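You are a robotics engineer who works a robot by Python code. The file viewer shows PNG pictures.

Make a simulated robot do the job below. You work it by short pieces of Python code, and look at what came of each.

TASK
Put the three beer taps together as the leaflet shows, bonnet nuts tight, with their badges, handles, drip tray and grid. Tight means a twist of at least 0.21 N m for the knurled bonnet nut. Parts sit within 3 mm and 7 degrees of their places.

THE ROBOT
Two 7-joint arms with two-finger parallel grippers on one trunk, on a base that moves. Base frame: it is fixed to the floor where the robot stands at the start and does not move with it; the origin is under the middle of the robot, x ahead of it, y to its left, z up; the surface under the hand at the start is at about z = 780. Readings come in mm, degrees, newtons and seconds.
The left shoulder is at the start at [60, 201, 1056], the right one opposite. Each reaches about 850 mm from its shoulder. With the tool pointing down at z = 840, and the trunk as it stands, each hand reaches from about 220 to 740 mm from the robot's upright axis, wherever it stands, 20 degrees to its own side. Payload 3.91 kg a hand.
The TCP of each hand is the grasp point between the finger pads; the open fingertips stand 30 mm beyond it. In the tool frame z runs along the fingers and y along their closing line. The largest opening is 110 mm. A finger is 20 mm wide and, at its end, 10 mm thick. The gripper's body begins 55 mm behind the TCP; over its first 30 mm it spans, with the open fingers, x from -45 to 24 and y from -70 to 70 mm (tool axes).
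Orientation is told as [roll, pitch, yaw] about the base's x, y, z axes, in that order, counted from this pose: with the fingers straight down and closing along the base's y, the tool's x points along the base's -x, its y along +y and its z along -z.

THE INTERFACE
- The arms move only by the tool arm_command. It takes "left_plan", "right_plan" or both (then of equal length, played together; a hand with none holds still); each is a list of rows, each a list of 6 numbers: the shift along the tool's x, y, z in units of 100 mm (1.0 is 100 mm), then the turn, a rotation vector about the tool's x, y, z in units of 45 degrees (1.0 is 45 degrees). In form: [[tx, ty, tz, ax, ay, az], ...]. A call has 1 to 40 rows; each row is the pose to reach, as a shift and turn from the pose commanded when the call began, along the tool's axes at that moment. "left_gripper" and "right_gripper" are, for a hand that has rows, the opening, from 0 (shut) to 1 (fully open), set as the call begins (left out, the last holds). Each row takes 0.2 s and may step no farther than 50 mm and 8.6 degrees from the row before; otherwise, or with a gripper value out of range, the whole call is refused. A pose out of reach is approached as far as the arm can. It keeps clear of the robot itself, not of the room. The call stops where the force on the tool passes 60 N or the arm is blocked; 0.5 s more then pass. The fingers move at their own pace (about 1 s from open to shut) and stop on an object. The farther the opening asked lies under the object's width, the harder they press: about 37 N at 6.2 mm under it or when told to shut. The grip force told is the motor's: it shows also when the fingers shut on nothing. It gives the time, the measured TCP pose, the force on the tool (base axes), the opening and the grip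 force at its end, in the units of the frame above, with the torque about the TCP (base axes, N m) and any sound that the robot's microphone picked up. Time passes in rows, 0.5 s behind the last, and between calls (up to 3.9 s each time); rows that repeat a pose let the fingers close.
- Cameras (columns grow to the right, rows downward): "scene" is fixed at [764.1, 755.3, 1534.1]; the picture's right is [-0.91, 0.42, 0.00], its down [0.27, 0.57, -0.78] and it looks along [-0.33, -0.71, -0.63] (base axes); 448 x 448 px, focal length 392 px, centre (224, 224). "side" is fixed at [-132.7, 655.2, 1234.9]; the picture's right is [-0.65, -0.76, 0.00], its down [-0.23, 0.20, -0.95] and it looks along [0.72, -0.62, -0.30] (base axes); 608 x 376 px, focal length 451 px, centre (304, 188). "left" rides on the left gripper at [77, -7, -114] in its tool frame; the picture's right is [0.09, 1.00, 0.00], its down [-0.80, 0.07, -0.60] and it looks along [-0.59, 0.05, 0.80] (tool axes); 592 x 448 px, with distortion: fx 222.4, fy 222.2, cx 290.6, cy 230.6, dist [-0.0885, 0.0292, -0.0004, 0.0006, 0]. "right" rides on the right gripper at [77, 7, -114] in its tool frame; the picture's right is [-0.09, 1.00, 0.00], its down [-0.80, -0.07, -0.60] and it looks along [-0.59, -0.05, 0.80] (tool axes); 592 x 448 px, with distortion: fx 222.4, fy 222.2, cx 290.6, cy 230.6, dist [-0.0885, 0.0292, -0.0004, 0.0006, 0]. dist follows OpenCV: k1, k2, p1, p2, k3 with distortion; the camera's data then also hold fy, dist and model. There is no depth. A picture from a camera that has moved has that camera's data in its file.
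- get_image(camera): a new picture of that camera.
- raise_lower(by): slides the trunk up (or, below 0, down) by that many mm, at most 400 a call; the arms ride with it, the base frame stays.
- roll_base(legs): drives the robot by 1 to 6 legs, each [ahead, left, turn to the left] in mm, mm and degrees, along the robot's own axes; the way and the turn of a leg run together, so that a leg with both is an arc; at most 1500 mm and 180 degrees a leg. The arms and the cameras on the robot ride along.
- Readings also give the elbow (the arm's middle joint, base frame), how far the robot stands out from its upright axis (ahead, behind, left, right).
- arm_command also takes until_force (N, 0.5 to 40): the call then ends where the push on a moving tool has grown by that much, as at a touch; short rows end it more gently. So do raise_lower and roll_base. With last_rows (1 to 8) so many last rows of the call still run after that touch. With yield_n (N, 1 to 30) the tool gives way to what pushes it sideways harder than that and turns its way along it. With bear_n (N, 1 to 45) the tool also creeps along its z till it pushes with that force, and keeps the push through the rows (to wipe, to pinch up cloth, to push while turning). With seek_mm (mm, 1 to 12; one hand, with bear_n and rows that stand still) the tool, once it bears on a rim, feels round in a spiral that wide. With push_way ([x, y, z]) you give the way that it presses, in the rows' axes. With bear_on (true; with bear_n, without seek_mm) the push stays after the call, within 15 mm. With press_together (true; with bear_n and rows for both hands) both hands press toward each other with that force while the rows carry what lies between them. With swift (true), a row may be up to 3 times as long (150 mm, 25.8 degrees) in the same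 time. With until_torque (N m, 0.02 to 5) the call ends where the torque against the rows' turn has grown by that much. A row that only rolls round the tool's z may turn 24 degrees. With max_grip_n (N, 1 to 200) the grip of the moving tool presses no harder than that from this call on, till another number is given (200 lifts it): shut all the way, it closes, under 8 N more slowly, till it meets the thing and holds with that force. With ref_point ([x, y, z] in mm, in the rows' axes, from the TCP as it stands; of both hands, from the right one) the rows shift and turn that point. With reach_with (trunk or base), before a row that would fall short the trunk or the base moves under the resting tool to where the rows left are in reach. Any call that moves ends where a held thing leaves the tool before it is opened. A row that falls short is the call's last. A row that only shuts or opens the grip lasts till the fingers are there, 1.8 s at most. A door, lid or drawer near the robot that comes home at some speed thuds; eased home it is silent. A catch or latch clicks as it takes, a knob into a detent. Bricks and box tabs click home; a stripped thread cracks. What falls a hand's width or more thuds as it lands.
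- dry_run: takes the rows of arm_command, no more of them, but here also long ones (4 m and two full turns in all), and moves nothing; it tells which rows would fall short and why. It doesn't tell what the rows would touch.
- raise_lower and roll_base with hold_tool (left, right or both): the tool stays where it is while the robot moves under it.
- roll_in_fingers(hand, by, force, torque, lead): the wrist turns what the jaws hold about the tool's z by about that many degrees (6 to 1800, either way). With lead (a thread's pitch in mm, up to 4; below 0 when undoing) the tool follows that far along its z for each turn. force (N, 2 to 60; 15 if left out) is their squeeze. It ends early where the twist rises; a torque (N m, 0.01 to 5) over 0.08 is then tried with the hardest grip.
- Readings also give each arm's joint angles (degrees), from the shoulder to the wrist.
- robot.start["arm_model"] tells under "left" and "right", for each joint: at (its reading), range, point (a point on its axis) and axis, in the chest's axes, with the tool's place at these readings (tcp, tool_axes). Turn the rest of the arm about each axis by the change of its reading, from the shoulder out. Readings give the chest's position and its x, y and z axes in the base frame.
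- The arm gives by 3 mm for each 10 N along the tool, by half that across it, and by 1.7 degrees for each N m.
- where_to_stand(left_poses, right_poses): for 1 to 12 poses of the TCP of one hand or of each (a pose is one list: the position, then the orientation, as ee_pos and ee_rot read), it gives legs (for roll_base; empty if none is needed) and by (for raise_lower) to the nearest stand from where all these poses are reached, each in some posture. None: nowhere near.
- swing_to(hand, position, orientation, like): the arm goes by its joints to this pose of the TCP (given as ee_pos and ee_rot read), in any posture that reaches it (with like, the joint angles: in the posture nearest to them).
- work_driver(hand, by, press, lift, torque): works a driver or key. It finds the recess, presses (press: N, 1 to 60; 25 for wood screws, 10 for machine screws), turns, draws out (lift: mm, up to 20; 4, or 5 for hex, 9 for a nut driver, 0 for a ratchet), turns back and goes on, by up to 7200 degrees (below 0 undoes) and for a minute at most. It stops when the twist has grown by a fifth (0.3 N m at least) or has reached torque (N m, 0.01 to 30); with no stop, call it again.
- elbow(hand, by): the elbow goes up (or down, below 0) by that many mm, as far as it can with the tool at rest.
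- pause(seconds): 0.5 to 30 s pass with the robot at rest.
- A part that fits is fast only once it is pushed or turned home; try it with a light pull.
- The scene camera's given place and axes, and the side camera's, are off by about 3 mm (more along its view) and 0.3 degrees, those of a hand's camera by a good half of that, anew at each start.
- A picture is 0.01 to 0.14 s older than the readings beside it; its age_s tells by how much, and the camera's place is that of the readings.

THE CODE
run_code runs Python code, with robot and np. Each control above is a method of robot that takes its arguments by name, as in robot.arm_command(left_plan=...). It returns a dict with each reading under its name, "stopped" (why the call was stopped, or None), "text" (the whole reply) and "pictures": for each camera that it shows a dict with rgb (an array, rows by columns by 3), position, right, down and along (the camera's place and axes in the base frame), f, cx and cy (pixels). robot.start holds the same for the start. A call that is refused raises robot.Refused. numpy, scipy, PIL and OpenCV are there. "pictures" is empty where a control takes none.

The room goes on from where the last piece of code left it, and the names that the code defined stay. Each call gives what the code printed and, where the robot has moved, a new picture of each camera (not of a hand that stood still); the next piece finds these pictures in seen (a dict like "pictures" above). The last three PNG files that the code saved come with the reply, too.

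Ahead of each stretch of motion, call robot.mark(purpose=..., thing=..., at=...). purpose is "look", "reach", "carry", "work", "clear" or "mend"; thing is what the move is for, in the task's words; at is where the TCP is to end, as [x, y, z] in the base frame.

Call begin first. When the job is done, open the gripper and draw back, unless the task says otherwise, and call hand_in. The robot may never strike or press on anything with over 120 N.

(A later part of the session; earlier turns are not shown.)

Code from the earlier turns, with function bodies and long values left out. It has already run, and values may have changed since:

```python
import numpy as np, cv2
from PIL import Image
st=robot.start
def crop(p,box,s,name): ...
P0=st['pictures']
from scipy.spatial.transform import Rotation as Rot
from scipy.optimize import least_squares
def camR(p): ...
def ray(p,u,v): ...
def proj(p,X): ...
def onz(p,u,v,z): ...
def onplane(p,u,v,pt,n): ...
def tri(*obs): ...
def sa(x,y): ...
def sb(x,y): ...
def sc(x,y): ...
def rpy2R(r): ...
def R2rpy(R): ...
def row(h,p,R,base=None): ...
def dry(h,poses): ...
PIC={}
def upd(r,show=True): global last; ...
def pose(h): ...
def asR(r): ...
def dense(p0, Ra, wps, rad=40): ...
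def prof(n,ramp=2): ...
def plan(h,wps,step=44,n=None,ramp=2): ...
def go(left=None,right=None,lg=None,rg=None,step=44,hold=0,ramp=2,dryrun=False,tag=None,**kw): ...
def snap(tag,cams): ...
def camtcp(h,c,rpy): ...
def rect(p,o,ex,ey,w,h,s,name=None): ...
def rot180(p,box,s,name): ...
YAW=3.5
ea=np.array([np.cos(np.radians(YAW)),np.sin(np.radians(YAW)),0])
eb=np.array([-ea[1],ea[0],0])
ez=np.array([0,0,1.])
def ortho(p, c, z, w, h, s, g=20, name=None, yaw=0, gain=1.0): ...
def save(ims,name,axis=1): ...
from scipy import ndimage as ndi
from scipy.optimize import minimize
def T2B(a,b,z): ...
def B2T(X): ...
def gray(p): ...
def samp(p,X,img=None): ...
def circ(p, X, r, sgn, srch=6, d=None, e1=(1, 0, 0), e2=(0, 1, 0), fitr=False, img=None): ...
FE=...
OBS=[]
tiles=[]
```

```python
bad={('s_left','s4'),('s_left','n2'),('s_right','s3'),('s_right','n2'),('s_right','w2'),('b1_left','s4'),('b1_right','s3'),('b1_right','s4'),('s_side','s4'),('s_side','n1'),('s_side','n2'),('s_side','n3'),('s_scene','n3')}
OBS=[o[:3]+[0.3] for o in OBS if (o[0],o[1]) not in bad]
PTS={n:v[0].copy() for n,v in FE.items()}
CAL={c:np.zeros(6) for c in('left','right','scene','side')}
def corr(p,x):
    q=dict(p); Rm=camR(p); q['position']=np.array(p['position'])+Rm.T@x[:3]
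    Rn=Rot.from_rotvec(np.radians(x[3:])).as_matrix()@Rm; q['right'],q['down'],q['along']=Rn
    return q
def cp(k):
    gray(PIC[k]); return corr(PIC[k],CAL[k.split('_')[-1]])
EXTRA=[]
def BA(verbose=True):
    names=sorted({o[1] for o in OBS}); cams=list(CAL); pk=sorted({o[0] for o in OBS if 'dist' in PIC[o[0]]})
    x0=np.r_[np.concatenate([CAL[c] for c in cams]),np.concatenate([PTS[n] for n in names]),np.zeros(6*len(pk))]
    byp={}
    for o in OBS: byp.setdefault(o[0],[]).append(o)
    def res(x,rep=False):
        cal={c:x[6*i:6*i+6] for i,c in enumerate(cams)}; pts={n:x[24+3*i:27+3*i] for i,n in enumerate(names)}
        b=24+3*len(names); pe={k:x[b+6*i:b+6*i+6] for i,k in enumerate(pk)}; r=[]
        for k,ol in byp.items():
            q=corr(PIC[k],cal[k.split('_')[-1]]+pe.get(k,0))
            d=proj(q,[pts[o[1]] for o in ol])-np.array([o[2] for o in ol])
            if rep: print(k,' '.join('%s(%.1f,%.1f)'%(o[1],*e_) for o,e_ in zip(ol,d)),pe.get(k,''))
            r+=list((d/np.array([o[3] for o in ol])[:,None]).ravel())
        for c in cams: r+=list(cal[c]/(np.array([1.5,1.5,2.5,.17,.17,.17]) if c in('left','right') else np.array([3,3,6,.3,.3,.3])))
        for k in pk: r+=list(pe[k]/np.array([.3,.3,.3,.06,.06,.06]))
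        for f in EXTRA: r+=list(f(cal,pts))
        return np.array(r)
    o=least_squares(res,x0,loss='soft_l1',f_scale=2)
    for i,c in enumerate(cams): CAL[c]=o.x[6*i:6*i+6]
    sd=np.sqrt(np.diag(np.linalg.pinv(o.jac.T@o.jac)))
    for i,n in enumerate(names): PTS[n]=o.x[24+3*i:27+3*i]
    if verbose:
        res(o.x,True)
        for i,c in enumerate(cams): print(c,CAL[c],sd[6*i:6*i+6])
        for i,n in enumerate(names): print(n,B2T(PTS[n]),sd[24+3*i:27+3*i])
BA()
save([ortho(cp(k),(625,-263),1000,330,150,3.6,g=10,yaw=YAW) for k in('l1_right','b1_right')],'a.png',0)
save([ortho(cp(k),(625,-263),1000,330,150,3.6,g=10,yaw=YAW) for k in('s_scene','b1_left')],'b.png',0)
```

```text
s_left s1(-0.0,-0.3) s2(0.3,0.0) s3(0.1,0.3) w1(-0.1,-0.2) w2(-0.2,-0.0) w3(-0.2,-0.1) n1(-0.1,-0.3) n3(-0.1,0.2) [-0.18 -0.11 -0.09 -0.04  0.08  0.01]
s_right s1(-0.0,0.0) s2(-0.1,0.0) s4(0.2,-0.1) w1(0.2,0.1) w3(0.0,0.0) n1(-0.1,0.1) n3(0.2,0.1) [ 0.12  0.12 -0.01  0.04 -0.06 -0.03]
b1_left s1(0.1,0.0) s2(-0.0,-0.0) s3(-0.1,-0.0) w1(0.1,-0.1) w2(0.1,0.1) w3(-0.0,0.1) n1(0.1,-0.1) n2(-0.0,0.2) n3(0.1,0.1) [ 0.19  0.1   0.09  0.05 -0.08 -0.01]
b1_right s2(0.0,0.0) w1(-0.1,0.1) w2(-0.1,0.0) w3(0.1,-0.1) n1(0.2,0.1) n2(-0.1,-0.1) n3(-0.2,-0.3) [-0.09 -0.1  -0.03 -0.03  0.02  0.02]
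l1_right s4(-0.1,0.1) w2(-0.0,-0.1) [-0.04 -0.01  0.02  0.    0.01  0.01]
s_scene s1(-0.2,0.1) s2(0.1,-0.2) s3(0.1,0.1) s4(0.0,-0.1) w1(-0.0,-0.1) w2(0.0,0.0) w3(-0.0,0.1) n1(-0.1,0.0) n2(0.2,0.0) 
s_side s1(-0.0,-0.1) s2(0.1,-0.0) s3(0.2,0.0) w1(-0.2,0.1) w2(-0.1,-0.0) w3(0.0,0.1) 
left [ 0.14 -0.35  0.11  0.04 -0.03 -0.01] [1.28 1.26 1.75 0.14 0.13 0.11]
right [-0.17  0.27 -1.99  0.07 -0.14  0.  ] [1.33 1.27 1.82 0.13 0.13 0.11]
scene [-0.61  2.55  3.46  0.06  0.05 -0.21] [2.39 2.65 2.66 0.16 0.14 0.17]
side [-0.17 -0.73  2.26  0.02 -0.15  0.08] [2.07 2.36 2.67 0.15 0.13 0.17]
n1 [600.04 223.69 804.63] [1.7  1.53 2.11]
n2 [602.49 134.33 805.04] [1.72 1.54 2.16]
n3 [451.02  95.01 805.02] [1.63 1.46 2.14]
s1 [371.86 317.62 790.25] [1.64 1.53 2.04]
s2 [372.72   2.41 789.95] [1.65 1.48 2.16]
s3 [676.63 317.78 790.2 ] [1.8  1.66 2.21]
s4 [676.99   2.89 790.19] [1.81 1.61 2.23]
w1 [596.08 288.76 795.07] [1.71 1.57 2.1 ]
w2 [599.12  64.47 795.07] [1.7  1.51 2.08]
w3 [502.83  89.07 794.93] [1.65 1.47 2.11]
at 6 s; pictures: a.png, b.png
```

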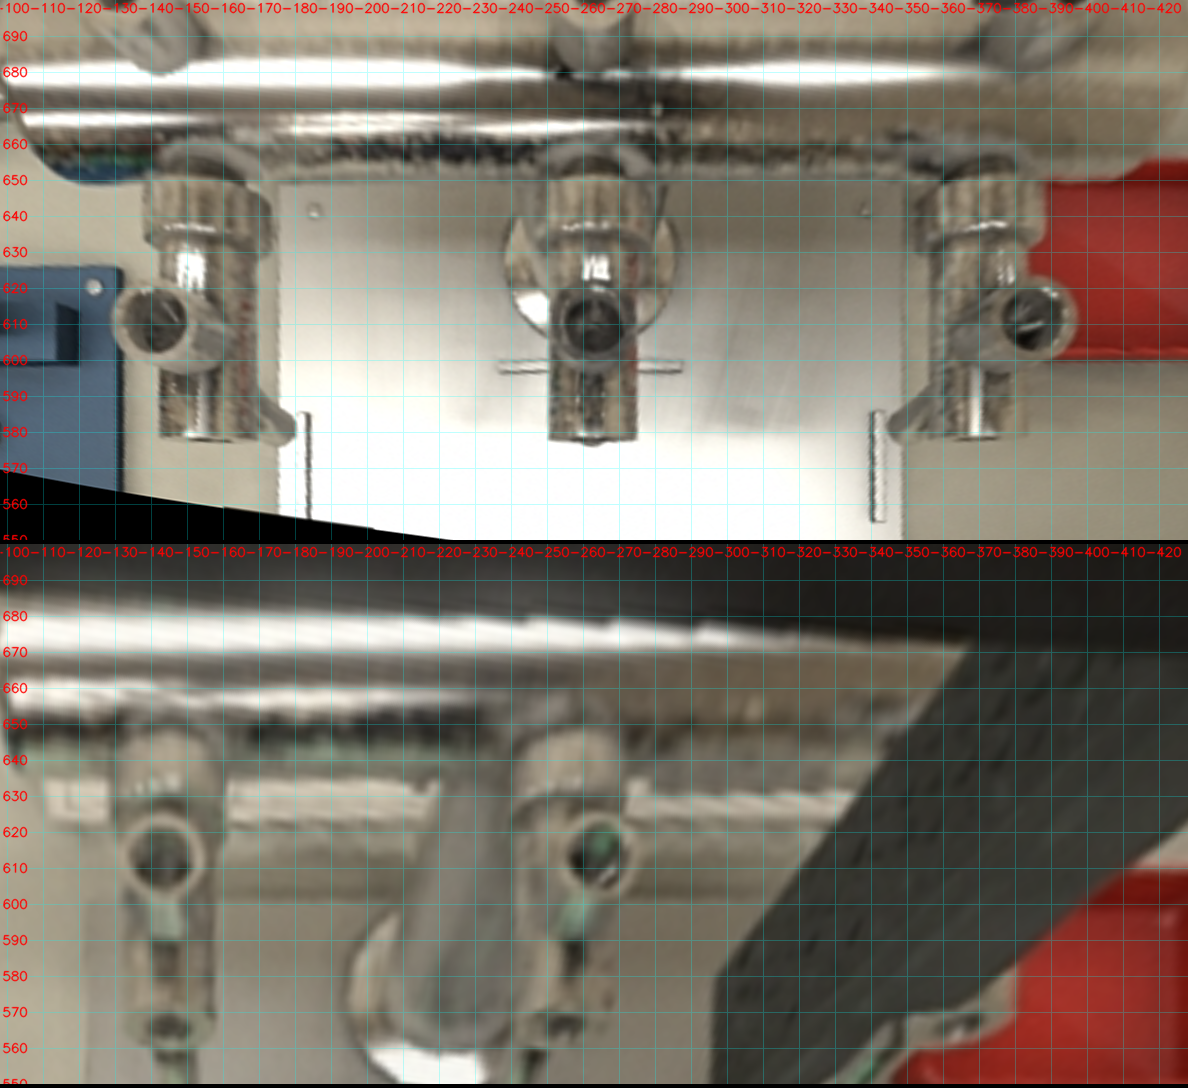

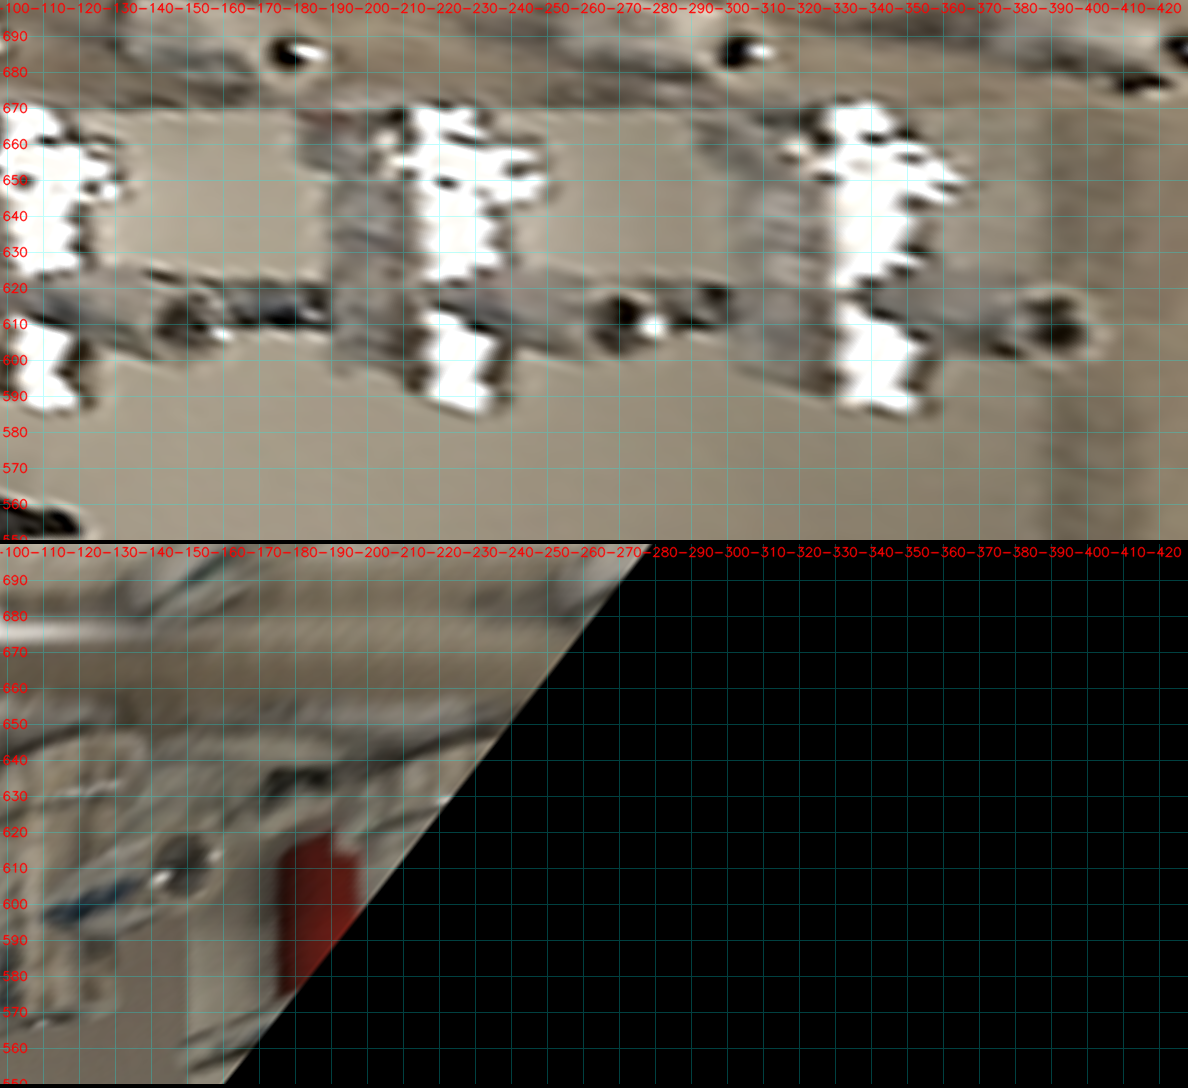

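```python
def addobs(k,n,X,r,sg,srch=4,sig=.3,tl_=None,**kw):
    p=cp(k); c,uv,q,rr=circ(p,X,r,sg,srch=srch,**kw)
    global OBS
    OBS=[o for o in OBS if (o[0],o[1])!=(k,n)]+[[k,n,uv,sig]]
    if n not in PTS: PTS[n]=c
    if tl_ is not None:
        t=rect(p,c+[20,20,0],[0,-1,0],[-1,0,0],40,40,4); cv2.circle(t,(80*16-8,80*16-8),int(rr*4*16),(255,0,0),1,cv2.LINE_AA,4); cv2.putText(t,k+' '+n,(0,10),0,.35,(255,255,0)); tl_.append(t)
    return c,rr
def addpx(k,n,uv,sig=.6,X=None):
    global OBS
    OBS=[o for o in OBS if (o[0],o[1])!=(k,n)]+[[k,n,np.array(uv,float),sig]]
    if n not in PTS: PTS[n]=np.array(X,float)
def sheet(T,name,nc=7):
    T=T+[np.zeros_like(T[0])]*((-len(T))%nc); save([np.concatenate(T[i:i+nc],1) for i in range(0,len(T),nc)],name,0)
T=[]
for n,b in(('kL',-143),('kM',-263),('kR',-383)):
    print(n,[B2T(v) if i==0 else v for i,v in enumerate(addobs('l1_right',n,T2B(611,b,1003),7.5,-1,tl_=T,fitr=True))])
    if n!='kR': print(B2T(addobs('b1_right',n,T2B(611,b,1003),7.5,-1,tl_=T)[0]))
    addobs('s_scene',n,T2B(611,b,1003),7,-1,tl_=T,sig=.7)
addobs('b1_left','kL',T2B(611,-143,1003),7,-1,tl_=T,sig=.6)
for n,b in(('bL',-143),('bM',-263),('bR',-383)):
    c,rr=addobs('l1_right',n,T2B(691,b,1020),5,-1,tl_=T,fitr=(n!='bR'),sig=.3 if n!='bR' else 1); print(n,B2T(c),rr)
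    addobs('s_scene',n,T2B(691,b,1020),5,-1,tl_=T,sig=.7,srch=6)
sheet(T,'a.png')
BA()
```

```text
kL [array([ 610.02, -142.81, 1003.  ]), np.float64(8.591849497301066)]
[ 610.12 -143.42 1003.  ]
kM [array([ 608.97, -262.87, 1003.  ]), np.float64(7.830121413257446)]
[ 610.08 -263.37 1003.  ]
kR [array([ 610.47, -382.98, 1003.  ]), np.float64(8.226422745309888)]
bL [ 690.98 -141.87 1020.  ] 5.859043726179836
bM [ 691.42 -262.78 1020.  ] 5.90277516984181
bR [ 691.13 -383.54 1020.  ] 5
s_left s1(-0.0,-0.3) s2(0.3,0.1) s3(0.1,0.3) w1(-0.1,-0.2) w2(-0.1,-0.0) w3(-0.2,-0.0) n1(-0.1,-0.3) n3(-0.1,0.2) [-0.18 -0.1  -0.08 -0.04  0.07  0.02]
s_right s1(0.0,0.0) s2(-0.1,-0.0) s4(0.1,-0.1) w1(0.2,0.1) w3(0.0,0.0) n1(-0.1,0.2) n3(0.2,0.1) [ 0.11  0.12 -0.02  0.04 -0.05 -0.04]
b1_left s1(0.1,-0.0) s2(-0.1,0.1) s3(-0.0,-0.1) w1(0.1,-0.2) w2(0.1,0.2) w3(-0.0,0.2) n1(0.2,-0.1) n2(-0.0,0.2) n3(0.1,0.1) kL(-0.3,-0.9) [ 0.18  0.06  0.07  0.05 -0.08 -0.02]
b1_right s2(0.0,-0.1) w1(-0.1,0.2) w2(-0.1,0.0) w3(0.1,-0.1) n1(0.1,0.2) n2(-0.1,-0.1) n3(-0.2,-0.4) kL(0.2,0.2) kM(-0.0,-0.1) [-0.03 -0.07 -0.06 -0.03  0.02  0.03]
l1_right s4(-0.0,0.1) w2(0.0,-0.1) kL(-0.1,0.0) kM(0.0,0.1) kR(-0.0,0.0) bL(0.0,-0.1) bM(0.0,-0.0) bR(0.0,-0.1) [-0.08 -0.03  0.06 -0.01  0.01  0.02]
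s_scene s1(-0.3,0.1) s2(0.0,-0.2) s3(0.1,0.1) s4(0.0,-0.1) w1(-0.0,-0.1) w2(0.0,0.1) w3(-0.0,0.2) n1(-0.1,0.0) n2(0.2,-0.0) kL(0.3,0.4) kM(0.7,-0.2) kR(0.2,0.0) bL(-0.7,-0.1) bM(-0.4,-0.2) bR(-0.1,-0.1) 
s_side s1(-0.1,-0.1) s2(0.1,-0.0) s3(0.2,0.0) w1(-0.1,0.1) w2(-0.1,-0.0) w3(0.0,0.0) 
left [-0.08 -0.89 -0.28  0.1  -0.03 -0.05] [1.27 1.27 1.72 0.14 0.13 0.11]
right [ 0.11  0.62 -1.76  0.03 -0.15  0.03] [1.31 1.26 1.73 0.12 0.13 0.1 ]
scene [-0.47  2.31  3.32  0.05  0.05 -0.25] [2.29 2.59 2.42 0.15 0.13 0.16]
side [-0.29 -0.66  2.43  0.   -0.16  0.07] [2.07 2.35 2.65 0.15 0.13 0.16]
bL [ 689.92 -142.82 1021.72] [1.88 1.63 2.2 ]
bM [ 690.34 -262.61 1021.95] [2.14 1.42 2.59]
bR [ 690.59 -382.61 1021.11] [2.52 2.47 3.17]
kL [ 610.16 -142.94 1003.17] [1.57 1.35 1.79]
kM [ 609.02 -262.77 1004.16] [1.7  1.38 2.25]
kR [ 610.34 -381.77 1005.08] [1.94 2.37 3.69]
n1 [599.85 223.59 804.98] [1.69 1.51 2.07]
n2 [602.26 134.27 805.47] [1.71 1.5  2.11]
n3 [450.88  95.06 805.37] [1.63 1.43 2.09]
s1 [371.86 317.59 790.49] [1.65 1.5  2.01]
s2 [372.64   2.55 790.25] [1.65 1.46 2.09]
s3 [676.59 317.59 790.5 ] [1.8  1.63 2.18]
s4 [676.76   2.84 790.56] [1.79 1.58 2.17]
w1 [595.93 288.65 795.4 ] [1.71 1.54 2.06]
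w2 [598.95  64.39 795.39] [1.69 1.48 2.04]
w3 [502.66  89.1  795.31] [1.65 1.45 2.05]
at 6 s; pictures: a.png
```

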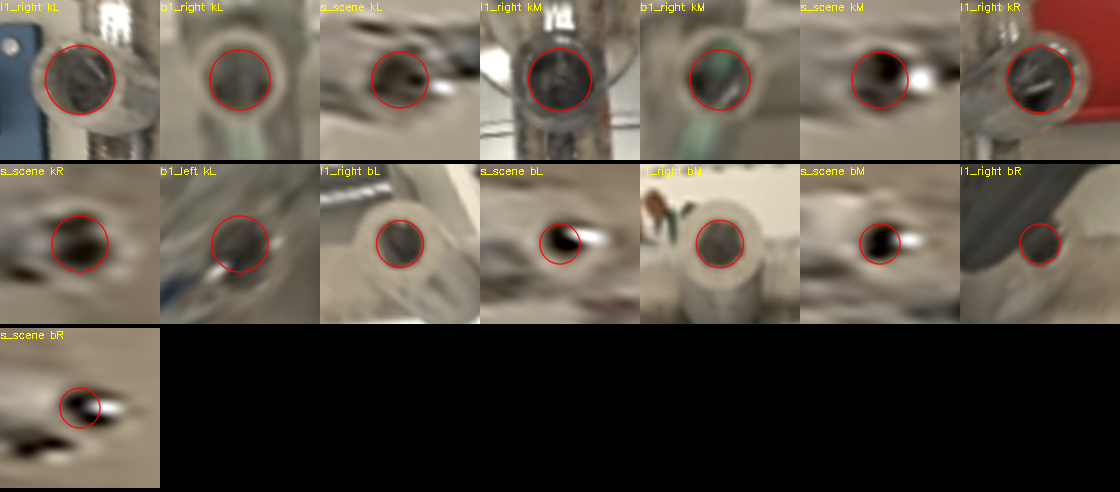

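```python
save([np.concatenate([ortho(cp(k),(560,-150),786,140,130,3.2,g=10,yaw=YAW) for k in ks],1) for ks in (('b1_right','s_right','l1_right'),('s_left','b1_left','s_scene'))],'a.png',0)
ortho(cp('b1_right'),(580,-263),789,340,150,4,g=10,yaw=YAW,name='b.png')
# side views: plane through the left tap's axis
def vert(p,b,ac,zc,w,h,s,g=10,gain=1):
    o=T2B(ac+w/2,b,zc+h/2); im=rect(p,o,-ea,-ez,w,h,s); im=np.clip(im*float(gain),0,255).astype(np.uint8); ov=im.copy()
    for z in np.arange(np.ceil((zc-h/2)/g)*g,zc+h/2,g): cv2.line(ov,(0,int((zc+h/2-z)*s)),(im.shape[1],int((zc+h/2-z)*s)),(0,255,255),1)
    for a in np.arange(np.ceil((ac-w/2)/g)*g,ac+w/2,g): cv2.line(ov,(int((ac+w/2-a)*s),0),(int((ac+w/2-a)*s),im.shape[0]),(0,255,255),1)
    im=cv2.addWeighted(im,.78,ov,.22,0)
    for z in np.arange(np.ceil((zc-h/2)/g)*g,zc+h/2,g): cv2.putText(im,'%g'%z,(2,int((zc+h/2-z)*s)+4),0,.4,(255,0,0),1,cv2.LINE_AA)
    for a in np.arange(np.ceil((ac-w/2)/g)*g,ac+w/2,g): cv2.putText(im,'%g'%a,(int((ac+w/2-a)*s)-12,12),0,.4,(255,0,0),1,cv2.LINE_AA)
    return im
save([vert(cp(k),-143,615,970,110,120,4) for k in('s_side','s_left','b1_left')],'c.png')
```

```text
at 6 s; pictures: a.png, b.png, c.png
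```

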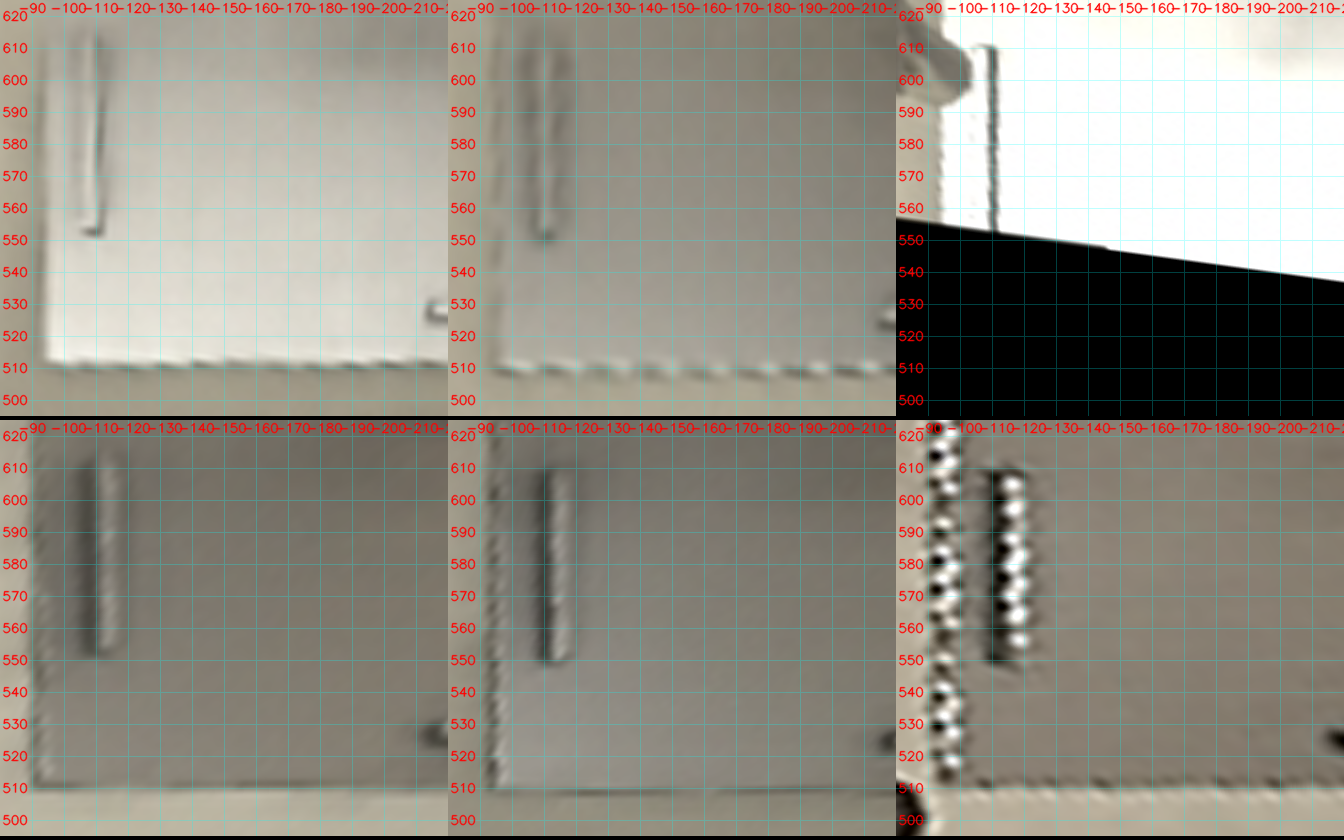

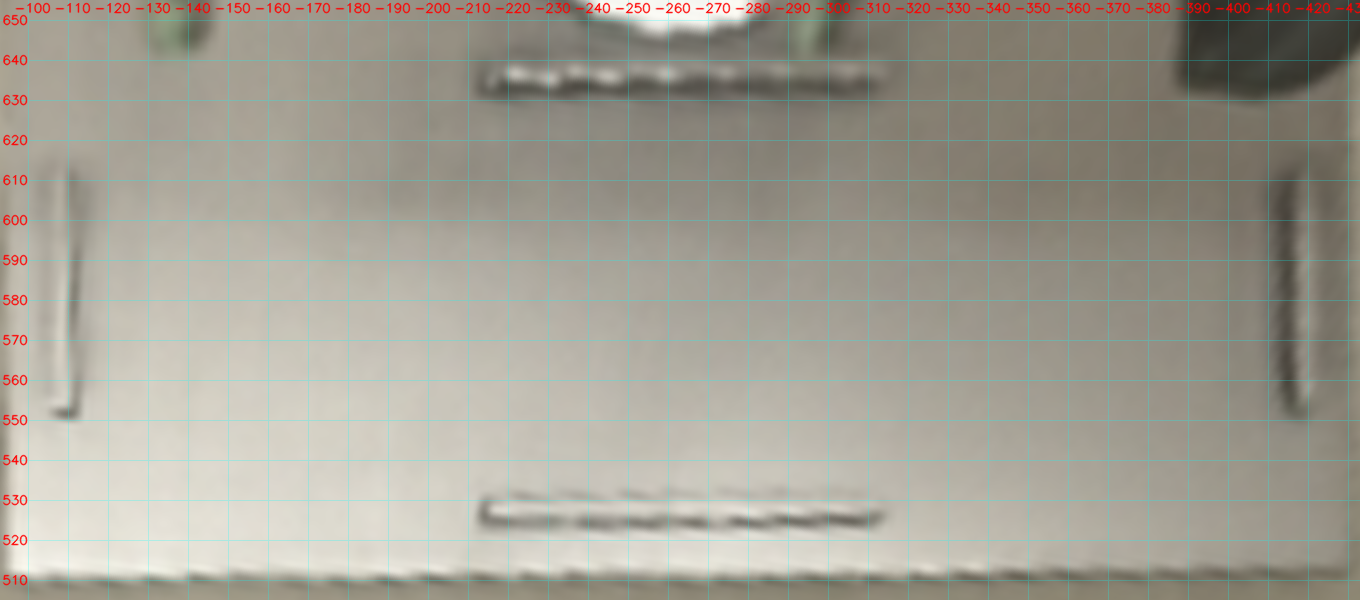

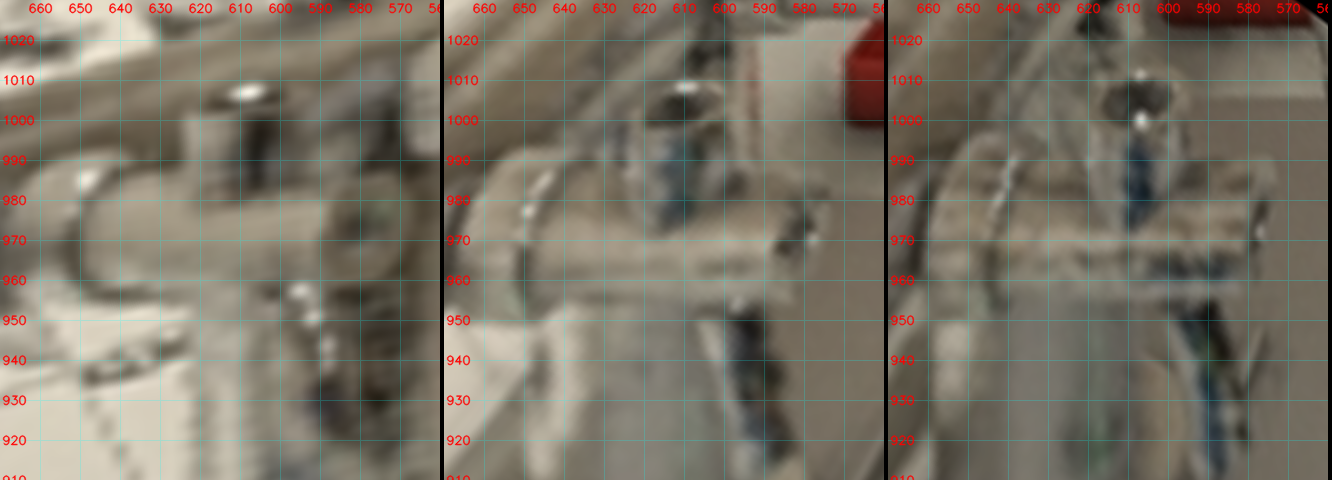

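```python
def planeview(p,o,ex,ey,xr,yr,s,g=20,gain=1.):
    # o origin, ex to the right, ey down; labels in these axes
    ex=np.array(ex,float);ey=np.array(ey,float)
    im=rect(p,np.array(o)+xr[0]*ex+yr[0]*ey,ex,ey,xr[1]-xr[0],yr[1]-yr[0],s); im=np.clip(im*float(gain),0,255).astype(np.uint8); ov=im.copy()
    if not g: return im
    xs=np.arange(np.ceil(xr[0]/g)*g,xr[1],g); ys=np.arange(np.ceil(yr[0]/g)*g,yr[1],g)
    for y in ys: cv2.line(ov,(0,int((y-yr[0])*s)),(im.shape[1],int((y-yr[0])*s)),(0,255,255),1)
    for x in xs: cv2.line(ov,(int((x-xr[0])*s),0),(int((x-xr[0])*s),im.shape[0]),(0,255,255),1)
    im=cv2.addWeighted(im,.78,ov,.22,0)
    for y in ys: cv2.putText(im,'%g'%(y+0),(2,int((y-yr[0])*s)+4),0,.38,(255,0,0),1,cv2.LINE_AA)
    for x in xs: cv2.putText(im,'%g'%(x+0),(int((x-xr[0])*s)-10,10),0,.38,(255,0,0),1,cv2.LINE_AA)
    return im
snap('l2',['scene','side'])
pl,Rl=pose('left'); pr,Rr=pose('right')
a=planeview(cp('l2_scene'),pl,Rl[:,0],Rl[:,2],(-100,140),(-330,50),2.2,gain=1.8)
b=planeview(cp('l2_scene'),pr,Rr[:,0],Rr[:,2],(-100,140),(-330,50),2.2,gain=1.8)
save([a,b],'a.png')
a=planeview(cp('l2_side'),pr,Rr[:,1],Rr[:,2],(-130,130),(-260,50),2.2,gain=1.8)
b=planeview(cp('l2_side'),pl,Rl[:,1],Rl[:,2],(-130,130),(-260,50),2.2,gain=1.8)
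save([a,b],'b.png')
save([planeview(cp('l2_right'),pr+Rr[:,0]*24,Rr[:,1],Rr[:,2],(-100,100),(-150,50),3.5,g=10,gain=2),planeview(cp('l2_right'),pr+Rr[:,0]*10,Rr[:,1],Rr[:,2],(-100,100),(-150,50),3.5,g=10,gain=1.5)],'c.png')
```

```text
at 6 s; pictures: a.png, b.png, c.png
```

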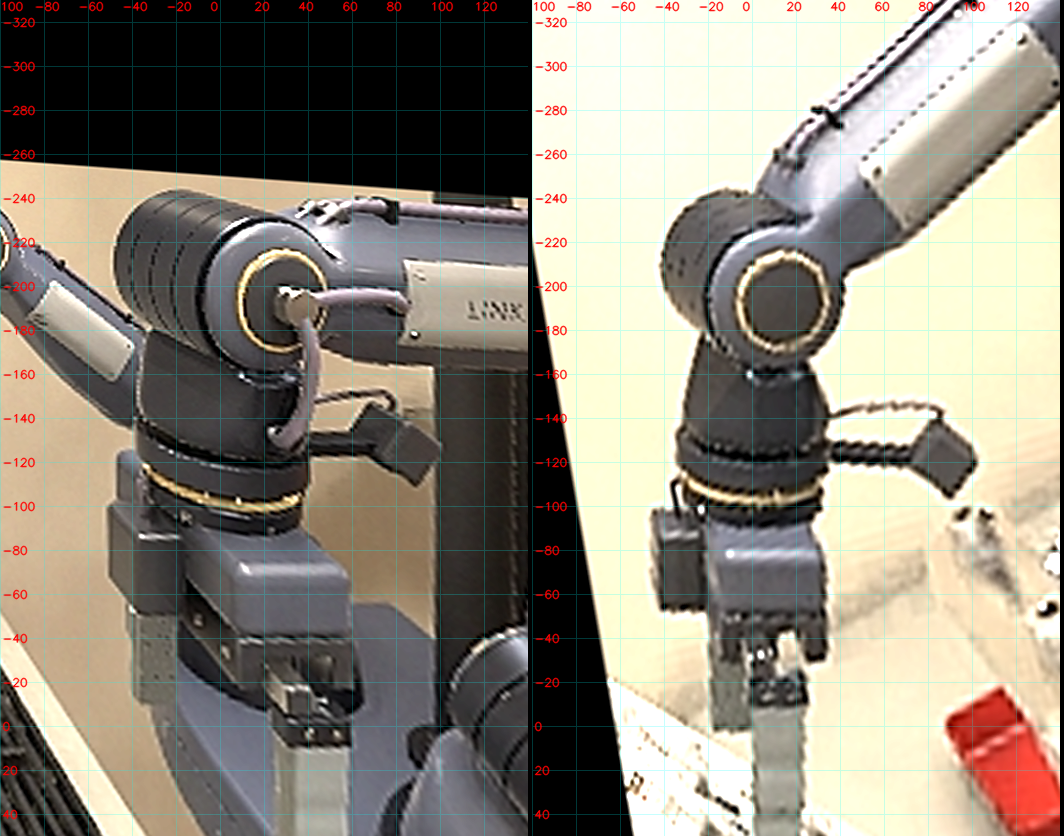

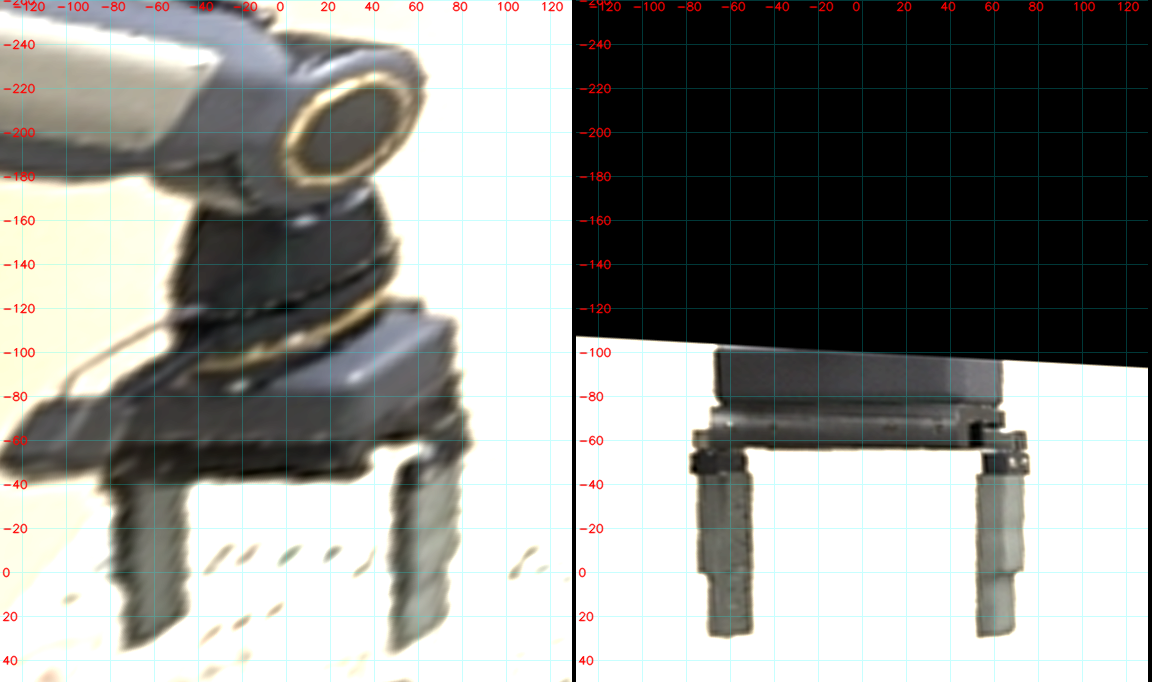

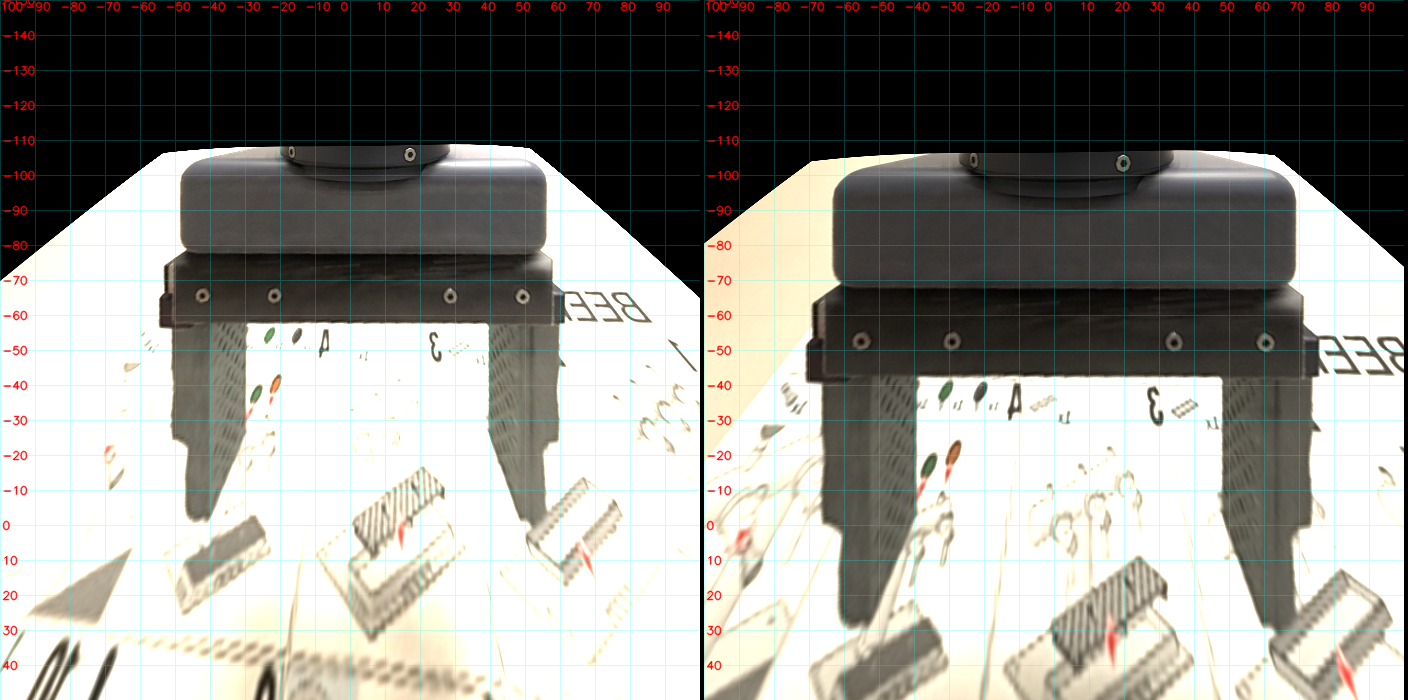

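```python
def tcp_of(k):
    p=PIC[k]
    if 'tcp' in p: return p['tcp']
def settcp(k,h,r): PIC[k]['tcp']=(np.array(r[h+'_ee_pos'],float),rpy2R(r[h+'_ee_rot']))
settcp('s_left','left',st);settcp('s_right','right',st)
PIC['b1_left']['tcp']=(np.array([508.6,294.4,1197.0]),rpy2R([-0.2,0.2,0.1])); PIC['b1_right']['tcp']=(np.array([493.5,-143.4,1182.7]),rpy2R([-0.2,0.2,0.1]))
for k in('s_left','b1_left','s_right','b1_right','l1_right','l2_right'):
    p=PIC[k];t,Rt=p['tcp']; print(k,Rt.T@(p['position']-t),(camR(p)@Rt).round(4).tolist())
def fing_edges(op):
    E=[]
    for s in(-1,1):
        y0=s*op/2;y1=s*(op/2+10)
        E+=[((10,y0+s*2,30),(10,y1-s*2,30)),((-8,y0,30),(8,y0,30)),((-10,y0,5),(-10,y0,27)),((10,y1,4),(10,y1,27))]
    return E
def overlay(p,segs,box,s,col=(255,0,0),gain=1.3):
    x0,y0,x1,y1=box
    im=cv2.resize(np.ascontiguousarray(p['rgb'][y0:y1,x0:x1]),None,fx=s,fy=s,interpolation=cv2.INTER_CUBIC); im=np.clip(im*float(gain),0,255).astype(np.uint8)
    for sg in segs:
        uv=proj(p,sg); q=((uv-[x0,y0]+.5)*s-.5)*16
        cv2.polylines(im,[q.round().astype(np.int32)],False,col,1,cv2.LINE_AA,4)
    return im
def fsegs(k,op=110):
    t,Rt=PIC[k]['tcp']; return [t+np.array(s_,float)@Rt.T for s_ in fing_edges(op)]
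save([np.concatenate([overlay(cp(k),fsegs(k),b,7) for b in((160,170,250,250),(345,165,435,245))],1) for k in('l2_right','b1_left')],'a.png',0)
```

```text
s_left [  75.6    -7.   -113.96] [[0.0896, 0.996, -0.0009], [-0.8004, 0.0715, -0.5952], [-0.5927, 0.0539, 0.8036]]
b1_left [  78.11   -8.56 -113.9 ] [[0.0904, 0.9959, -0.0022], [-0.7995, 0.0711, -0.5965], [-0.594, 0.0557, 0.8025]]
s_right [  77.48    7.93 -113.26] [[-0.091, 0.9958, 0.0025], [-0.8008, -0.0718, -0.5945], [-0.5918, -0.0561, 0.8041]]
b1_right [  76.39    5.84 -113.46] [[-0.0856, 0.9963, -0.0029], [-0.8004, -0.0706, -0.5954], [-0.5934, -0.0486, 0.8034]]
l1_right [  76.2     6.08 -114.29] [[-0.0887, 0.9961, 0.0011], [-0.8023, -0.0707, -0.5928], [-0.5904, -0.0534, 0.8053]]
l2_right [  76.73    7.01 -113.47] [[-0.0867, 0.9962, -0.0005], [-0.8024, -0.0701, -0.5926], [-0.5904, -0.051, 0.8056]]
at 6 s; pictures: a.png
```

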